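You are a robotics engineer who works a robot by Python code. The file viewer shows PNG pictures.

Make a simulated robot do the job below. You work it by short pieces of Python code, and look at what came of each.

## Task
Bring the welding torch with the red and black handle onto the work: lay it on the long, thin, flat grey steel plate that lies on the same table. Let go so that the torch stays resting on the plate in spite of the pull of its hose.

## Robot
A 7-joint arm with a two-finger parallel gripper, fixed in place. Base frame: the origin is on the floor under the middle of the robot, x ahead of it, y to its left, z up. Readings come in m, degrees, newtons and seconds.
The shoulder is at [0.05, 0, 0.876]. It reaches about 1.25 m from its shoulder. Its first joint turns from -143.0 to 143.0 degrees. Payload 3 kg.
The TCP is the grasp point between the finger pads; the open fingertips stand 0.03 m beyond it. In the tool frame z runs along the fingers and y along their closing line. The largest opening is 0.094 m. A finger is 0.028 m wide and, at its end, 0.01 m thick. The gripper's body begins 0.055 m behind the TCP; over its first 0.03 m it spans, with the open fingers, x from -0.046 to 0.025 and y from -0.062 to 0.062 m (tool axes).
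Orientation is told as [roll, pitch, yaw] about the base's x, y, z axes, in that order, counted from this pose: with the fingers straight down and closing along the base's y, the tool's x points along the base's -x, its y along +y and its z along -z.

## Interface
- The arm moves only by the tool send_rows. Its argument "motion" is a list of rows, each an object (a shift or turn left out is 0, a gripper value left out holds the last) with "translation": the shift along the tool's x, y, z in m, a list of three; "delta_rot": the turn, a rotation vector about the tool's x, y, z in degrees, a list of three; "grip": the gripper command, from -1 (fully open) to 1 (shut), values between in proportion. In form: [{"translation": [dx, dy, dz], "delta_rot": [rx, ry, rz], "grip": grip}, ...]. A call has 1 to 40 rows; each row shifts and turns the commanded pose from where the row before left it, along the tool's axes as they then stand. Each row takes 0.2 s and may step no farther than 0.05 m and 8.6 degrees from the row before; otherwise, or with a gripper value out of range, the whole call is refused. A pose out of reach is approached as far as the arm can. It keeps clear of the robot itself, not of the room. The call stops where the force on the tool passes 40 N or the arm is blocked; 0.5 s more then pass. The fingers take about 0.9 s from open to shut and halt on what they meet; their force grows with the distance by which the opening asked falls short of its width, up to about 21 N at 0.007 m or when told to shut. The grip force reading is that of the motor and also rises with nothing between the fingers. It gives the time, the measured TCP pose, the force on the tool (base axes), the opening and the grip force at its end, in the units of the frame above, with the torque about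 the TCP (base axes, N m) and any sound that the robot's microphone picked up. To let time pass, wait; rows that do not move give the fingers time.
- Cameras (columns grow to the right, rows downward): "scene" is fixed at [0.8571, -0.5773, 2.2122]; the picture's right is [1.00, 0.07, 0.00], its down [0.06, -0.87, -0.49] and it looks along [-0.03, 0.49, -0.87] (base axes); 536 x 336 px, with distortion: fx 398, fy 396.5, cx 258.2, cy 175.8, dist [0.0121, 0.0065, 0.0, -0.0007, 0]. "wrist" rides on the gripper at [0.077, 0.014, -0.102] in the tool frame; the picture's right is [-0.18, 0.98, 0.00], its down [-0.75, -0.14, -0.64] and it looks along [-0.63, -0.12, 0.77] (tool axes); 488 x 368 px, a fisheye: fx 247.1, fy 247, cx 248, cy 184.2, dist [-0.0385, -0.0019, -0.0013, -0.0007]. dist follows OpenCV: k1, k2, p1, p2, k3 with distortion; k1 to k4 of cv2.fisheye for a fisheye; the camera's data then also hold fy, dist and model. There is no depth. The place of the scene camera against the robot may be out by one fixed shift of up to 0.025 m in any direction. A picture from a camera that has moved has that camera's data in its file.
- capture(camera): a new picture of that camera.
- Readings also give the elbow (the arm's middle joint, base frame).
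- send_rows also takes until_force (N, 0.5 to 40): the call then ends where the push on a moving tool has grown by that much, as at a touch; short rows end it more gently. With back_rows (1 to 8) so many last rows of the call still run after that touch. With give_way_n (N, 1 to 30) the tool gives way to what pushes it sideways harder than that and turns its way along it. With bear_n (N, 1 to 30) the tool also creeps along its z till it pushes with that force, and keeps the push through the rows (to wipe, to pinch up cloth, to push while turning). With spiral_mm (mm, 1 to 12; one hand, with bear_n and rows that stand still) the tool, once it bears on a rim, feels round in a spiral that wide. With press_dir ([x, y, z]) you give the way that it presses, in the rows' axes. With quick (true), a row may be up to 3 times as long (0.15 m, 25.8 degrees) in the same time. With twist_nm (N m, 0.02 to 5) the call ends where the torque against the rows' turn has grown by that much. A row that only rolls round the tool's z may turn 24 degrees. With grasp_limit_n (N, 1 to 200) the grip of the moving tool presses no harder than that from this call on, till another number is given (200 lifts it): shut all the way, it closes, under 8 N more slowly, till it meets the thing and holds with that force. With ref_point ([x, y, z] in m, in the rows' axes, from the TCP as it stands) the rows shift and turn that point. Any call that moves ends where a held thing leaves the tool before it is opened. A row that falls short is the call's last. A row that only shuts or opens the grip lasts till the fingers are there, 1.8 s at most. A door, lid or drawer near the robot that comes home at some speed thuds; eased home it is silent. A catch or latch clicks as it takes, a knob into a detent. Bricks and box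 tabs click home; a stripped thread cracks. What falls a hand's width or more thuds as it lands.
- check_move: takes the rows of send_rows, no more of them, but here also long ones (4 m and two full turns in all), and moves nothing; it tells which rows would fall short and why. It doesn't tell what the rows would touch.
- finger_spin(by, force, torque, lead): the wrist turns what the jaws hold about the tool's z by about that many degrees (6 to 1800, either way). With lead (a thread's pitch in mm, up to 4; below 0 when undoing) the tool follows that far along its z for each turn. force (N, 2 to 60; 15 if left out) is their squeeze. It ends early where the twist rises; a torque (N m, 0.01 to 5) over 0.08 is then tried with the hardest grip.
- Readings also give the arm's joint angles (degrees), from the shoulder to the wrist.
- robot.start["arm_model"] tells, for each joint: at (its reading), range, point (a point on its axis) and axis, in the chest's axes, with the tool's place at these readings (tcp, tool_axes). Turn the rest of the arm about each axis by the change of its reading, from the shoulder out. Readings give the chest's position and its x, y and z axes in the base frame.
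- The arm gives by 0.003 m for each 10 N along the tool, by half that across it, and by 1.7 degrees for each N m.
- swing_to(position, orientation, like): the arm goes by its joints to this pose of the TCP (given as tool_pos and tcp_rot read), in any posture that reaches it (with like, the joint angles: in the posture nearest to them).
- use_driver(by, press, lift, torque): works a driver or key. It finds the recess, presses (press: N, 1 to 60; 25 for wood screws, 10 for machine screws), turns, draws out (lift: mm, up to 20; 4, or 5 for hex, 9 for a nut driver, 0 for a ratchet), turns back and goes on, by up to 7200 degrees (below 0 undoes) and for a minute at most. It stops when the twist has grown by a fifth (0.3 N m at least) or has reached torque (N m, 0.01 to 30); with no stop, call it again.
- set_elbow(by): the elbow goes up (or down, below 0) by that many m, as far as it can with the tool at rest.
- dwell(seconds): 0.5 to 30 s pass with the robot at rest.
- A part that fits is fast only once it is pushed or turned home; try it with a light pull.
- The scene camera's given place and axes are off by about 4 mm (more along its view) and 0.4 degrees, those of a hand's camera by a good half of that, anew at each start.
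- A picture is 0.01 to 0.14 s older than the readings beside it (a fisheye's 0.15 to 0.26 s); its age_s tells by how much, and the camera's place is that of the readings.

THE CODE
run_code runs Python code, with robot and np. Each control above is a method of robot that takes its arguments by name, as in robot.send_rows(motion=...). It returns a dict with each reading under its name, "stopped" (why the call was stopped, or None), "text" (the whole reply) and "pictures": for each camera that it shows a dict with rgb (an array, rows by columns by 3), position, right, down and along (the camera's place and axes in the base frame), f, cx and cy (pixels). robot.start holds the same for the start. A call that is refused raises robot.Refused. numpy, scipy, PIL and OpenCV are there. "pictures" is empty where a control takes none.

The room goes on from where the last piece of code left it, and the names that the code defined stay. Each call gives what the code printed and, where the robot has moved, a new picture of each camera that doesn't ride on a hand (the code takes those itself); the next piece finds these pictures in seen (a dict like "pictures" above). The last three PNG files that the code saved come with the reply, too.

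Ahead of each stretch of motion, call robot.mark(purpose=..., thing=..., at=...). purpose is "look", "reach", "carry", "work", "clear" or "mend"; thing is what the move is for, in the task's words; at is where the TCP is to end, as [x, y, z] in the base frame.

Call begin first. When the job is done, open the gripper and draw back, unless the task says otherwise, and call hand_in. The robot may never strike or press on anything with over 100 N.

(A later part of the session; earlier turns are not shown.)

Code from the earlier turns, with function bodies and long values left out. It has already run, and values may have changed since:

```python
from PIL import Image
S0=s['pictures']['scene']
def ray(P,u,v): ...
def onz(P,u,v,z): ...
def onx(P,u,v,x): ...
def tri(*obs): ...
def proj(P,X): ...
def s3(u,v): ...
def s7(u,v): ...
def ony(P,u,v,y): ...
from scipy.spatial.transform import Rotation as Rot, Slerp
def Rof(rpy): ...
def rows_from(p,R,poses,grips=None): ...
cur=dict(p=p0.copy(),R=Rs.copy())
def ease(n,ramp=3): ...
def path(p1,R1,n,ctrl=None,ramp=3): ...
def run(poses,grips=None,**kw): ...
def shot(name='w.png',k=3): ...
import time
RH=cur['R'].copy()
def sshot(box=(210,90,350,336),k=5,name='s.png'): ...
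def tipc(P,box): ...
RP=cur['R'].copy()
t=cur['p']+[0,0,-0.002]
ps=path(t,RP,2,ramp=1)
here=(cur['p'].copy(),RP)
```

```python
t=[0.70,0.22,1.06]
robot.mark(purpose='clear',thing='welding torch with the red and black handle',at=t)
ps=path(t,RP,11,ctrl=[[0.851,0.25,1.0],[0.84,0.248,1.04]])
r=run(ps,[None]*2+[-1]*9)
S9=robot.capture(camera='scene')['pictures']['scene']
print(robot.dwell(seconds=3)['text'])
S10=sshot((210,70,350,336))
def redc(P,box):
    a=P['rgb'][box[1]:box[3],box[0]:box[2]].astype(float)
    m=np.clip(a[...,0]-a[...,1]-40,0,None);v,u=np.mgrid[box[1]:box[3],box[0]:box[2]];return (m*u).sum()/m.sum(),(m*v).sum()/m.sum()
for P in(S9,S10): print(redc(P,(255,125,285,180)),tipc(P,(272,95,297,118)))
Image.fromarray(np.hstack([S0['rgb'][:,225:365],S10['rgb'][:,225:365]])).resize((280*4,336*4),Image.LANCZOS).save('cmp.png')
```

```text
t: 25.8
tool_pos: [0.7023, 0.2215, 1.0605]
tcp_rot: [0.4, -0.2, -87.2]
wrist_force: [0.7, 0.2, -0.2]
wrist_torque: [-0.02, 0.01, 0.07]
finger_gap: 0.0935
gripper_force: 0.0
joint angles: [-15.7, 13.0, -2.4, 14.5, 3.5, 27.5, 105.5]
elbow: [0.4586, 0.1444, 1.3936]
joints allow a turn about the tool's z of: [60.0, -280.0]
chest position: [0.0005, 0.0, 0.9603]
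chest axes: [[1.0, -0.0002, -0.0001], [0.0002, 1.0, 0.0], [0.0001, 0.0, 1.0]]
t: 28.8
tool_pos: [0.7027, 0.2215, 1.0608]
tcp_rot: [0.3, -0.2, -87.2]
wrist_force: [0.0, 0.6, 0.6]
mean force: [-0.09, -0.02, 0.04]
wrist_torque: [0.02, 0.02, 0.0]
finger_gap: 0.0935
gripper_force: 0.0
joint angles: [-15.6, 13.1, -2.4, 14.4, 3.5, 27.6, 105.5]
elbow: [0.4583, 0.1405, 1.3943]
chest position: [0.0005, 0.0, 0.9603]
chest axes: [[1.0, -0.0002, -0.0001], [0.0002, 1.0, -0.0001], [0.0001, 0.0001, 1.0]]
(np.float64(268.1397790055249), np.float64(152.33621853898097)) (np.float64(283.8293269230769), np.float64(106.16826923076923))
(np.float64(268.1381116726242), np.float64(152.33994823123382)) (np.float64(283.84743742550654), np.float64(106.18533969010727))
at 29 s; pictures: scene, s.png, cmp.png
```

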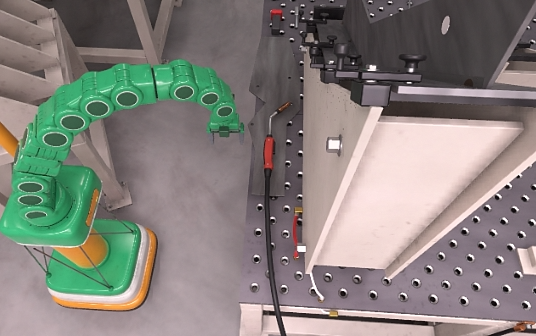

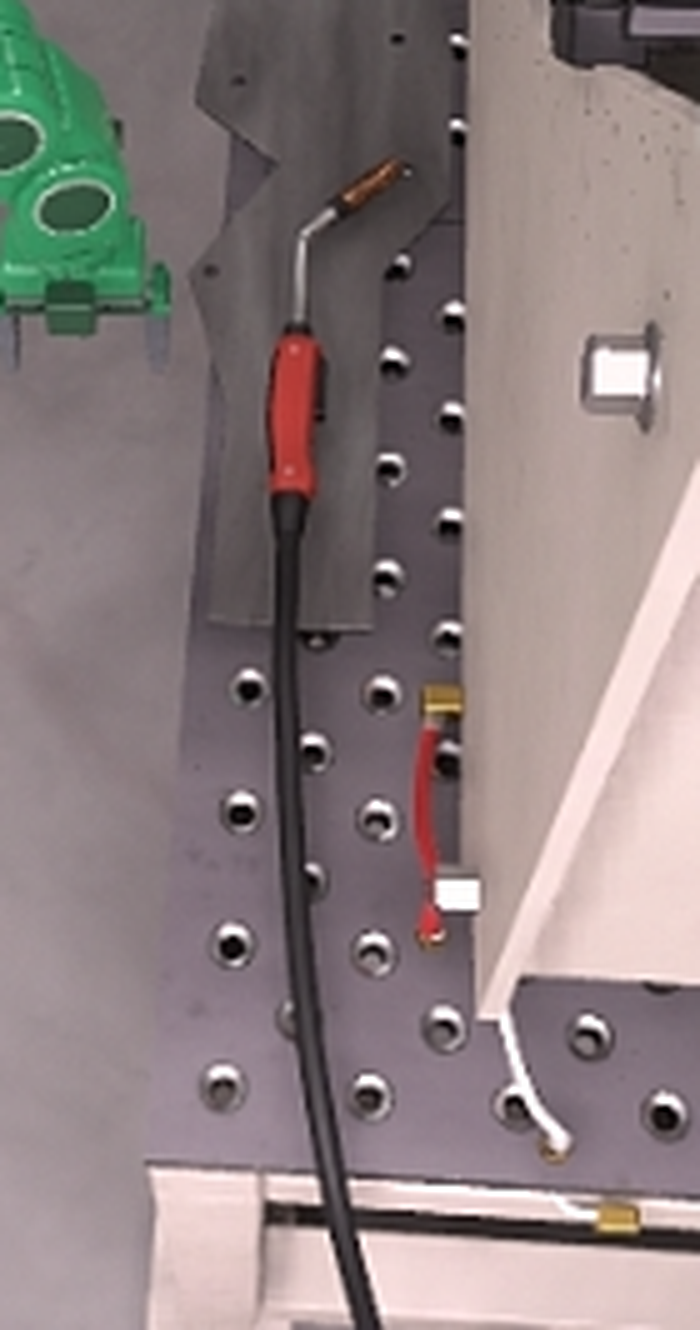

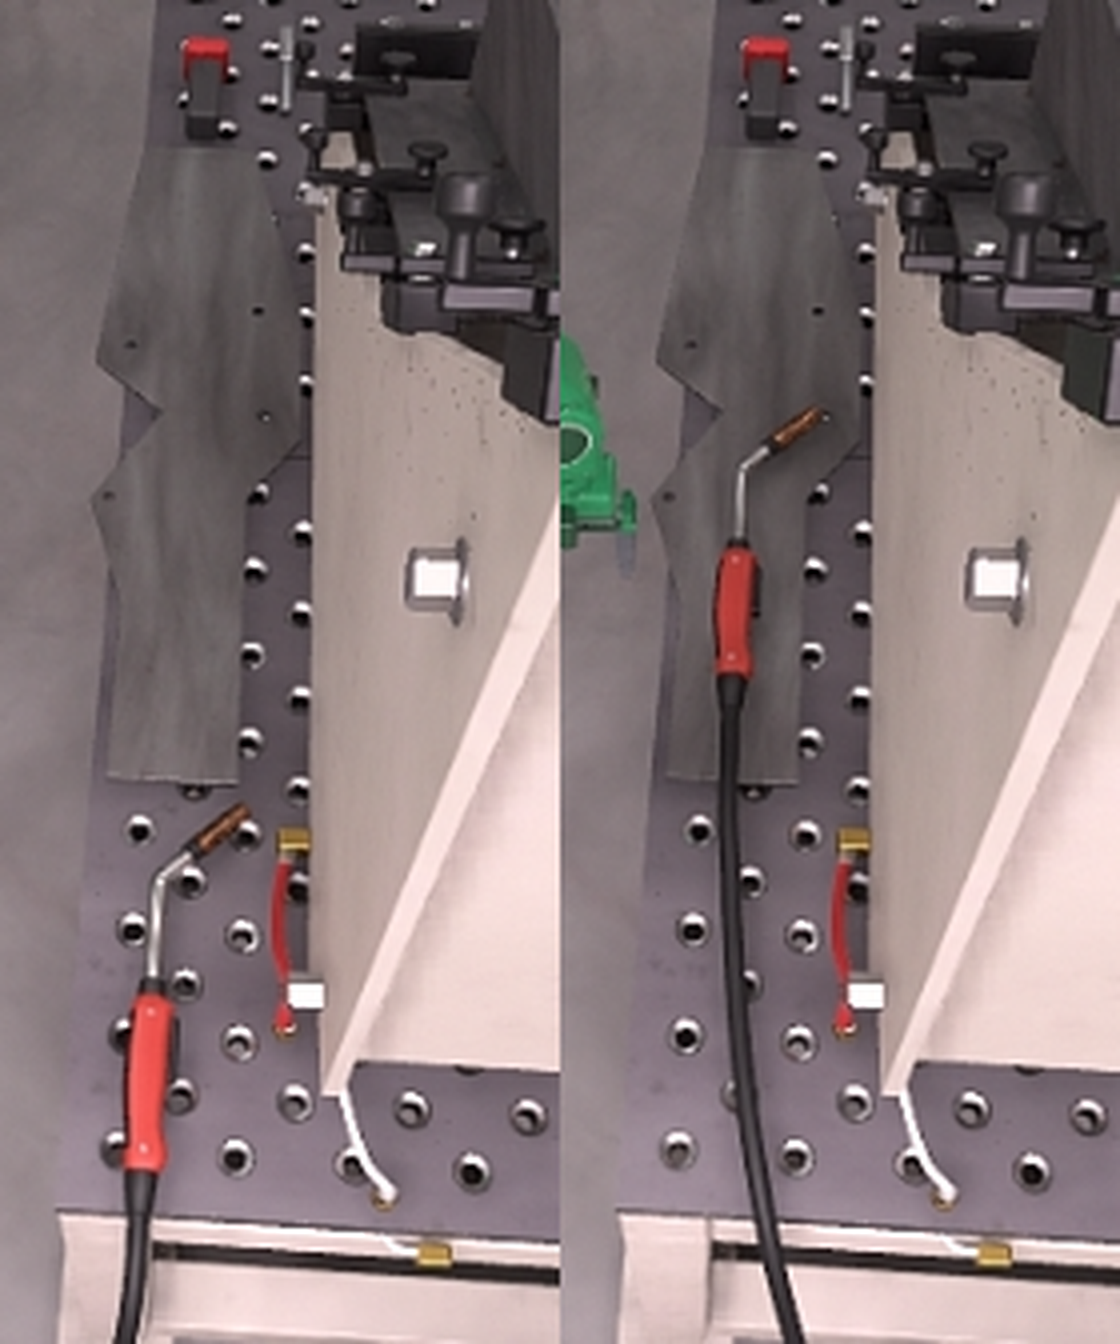

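Request:
hand_in()

```text
Handed in.
```

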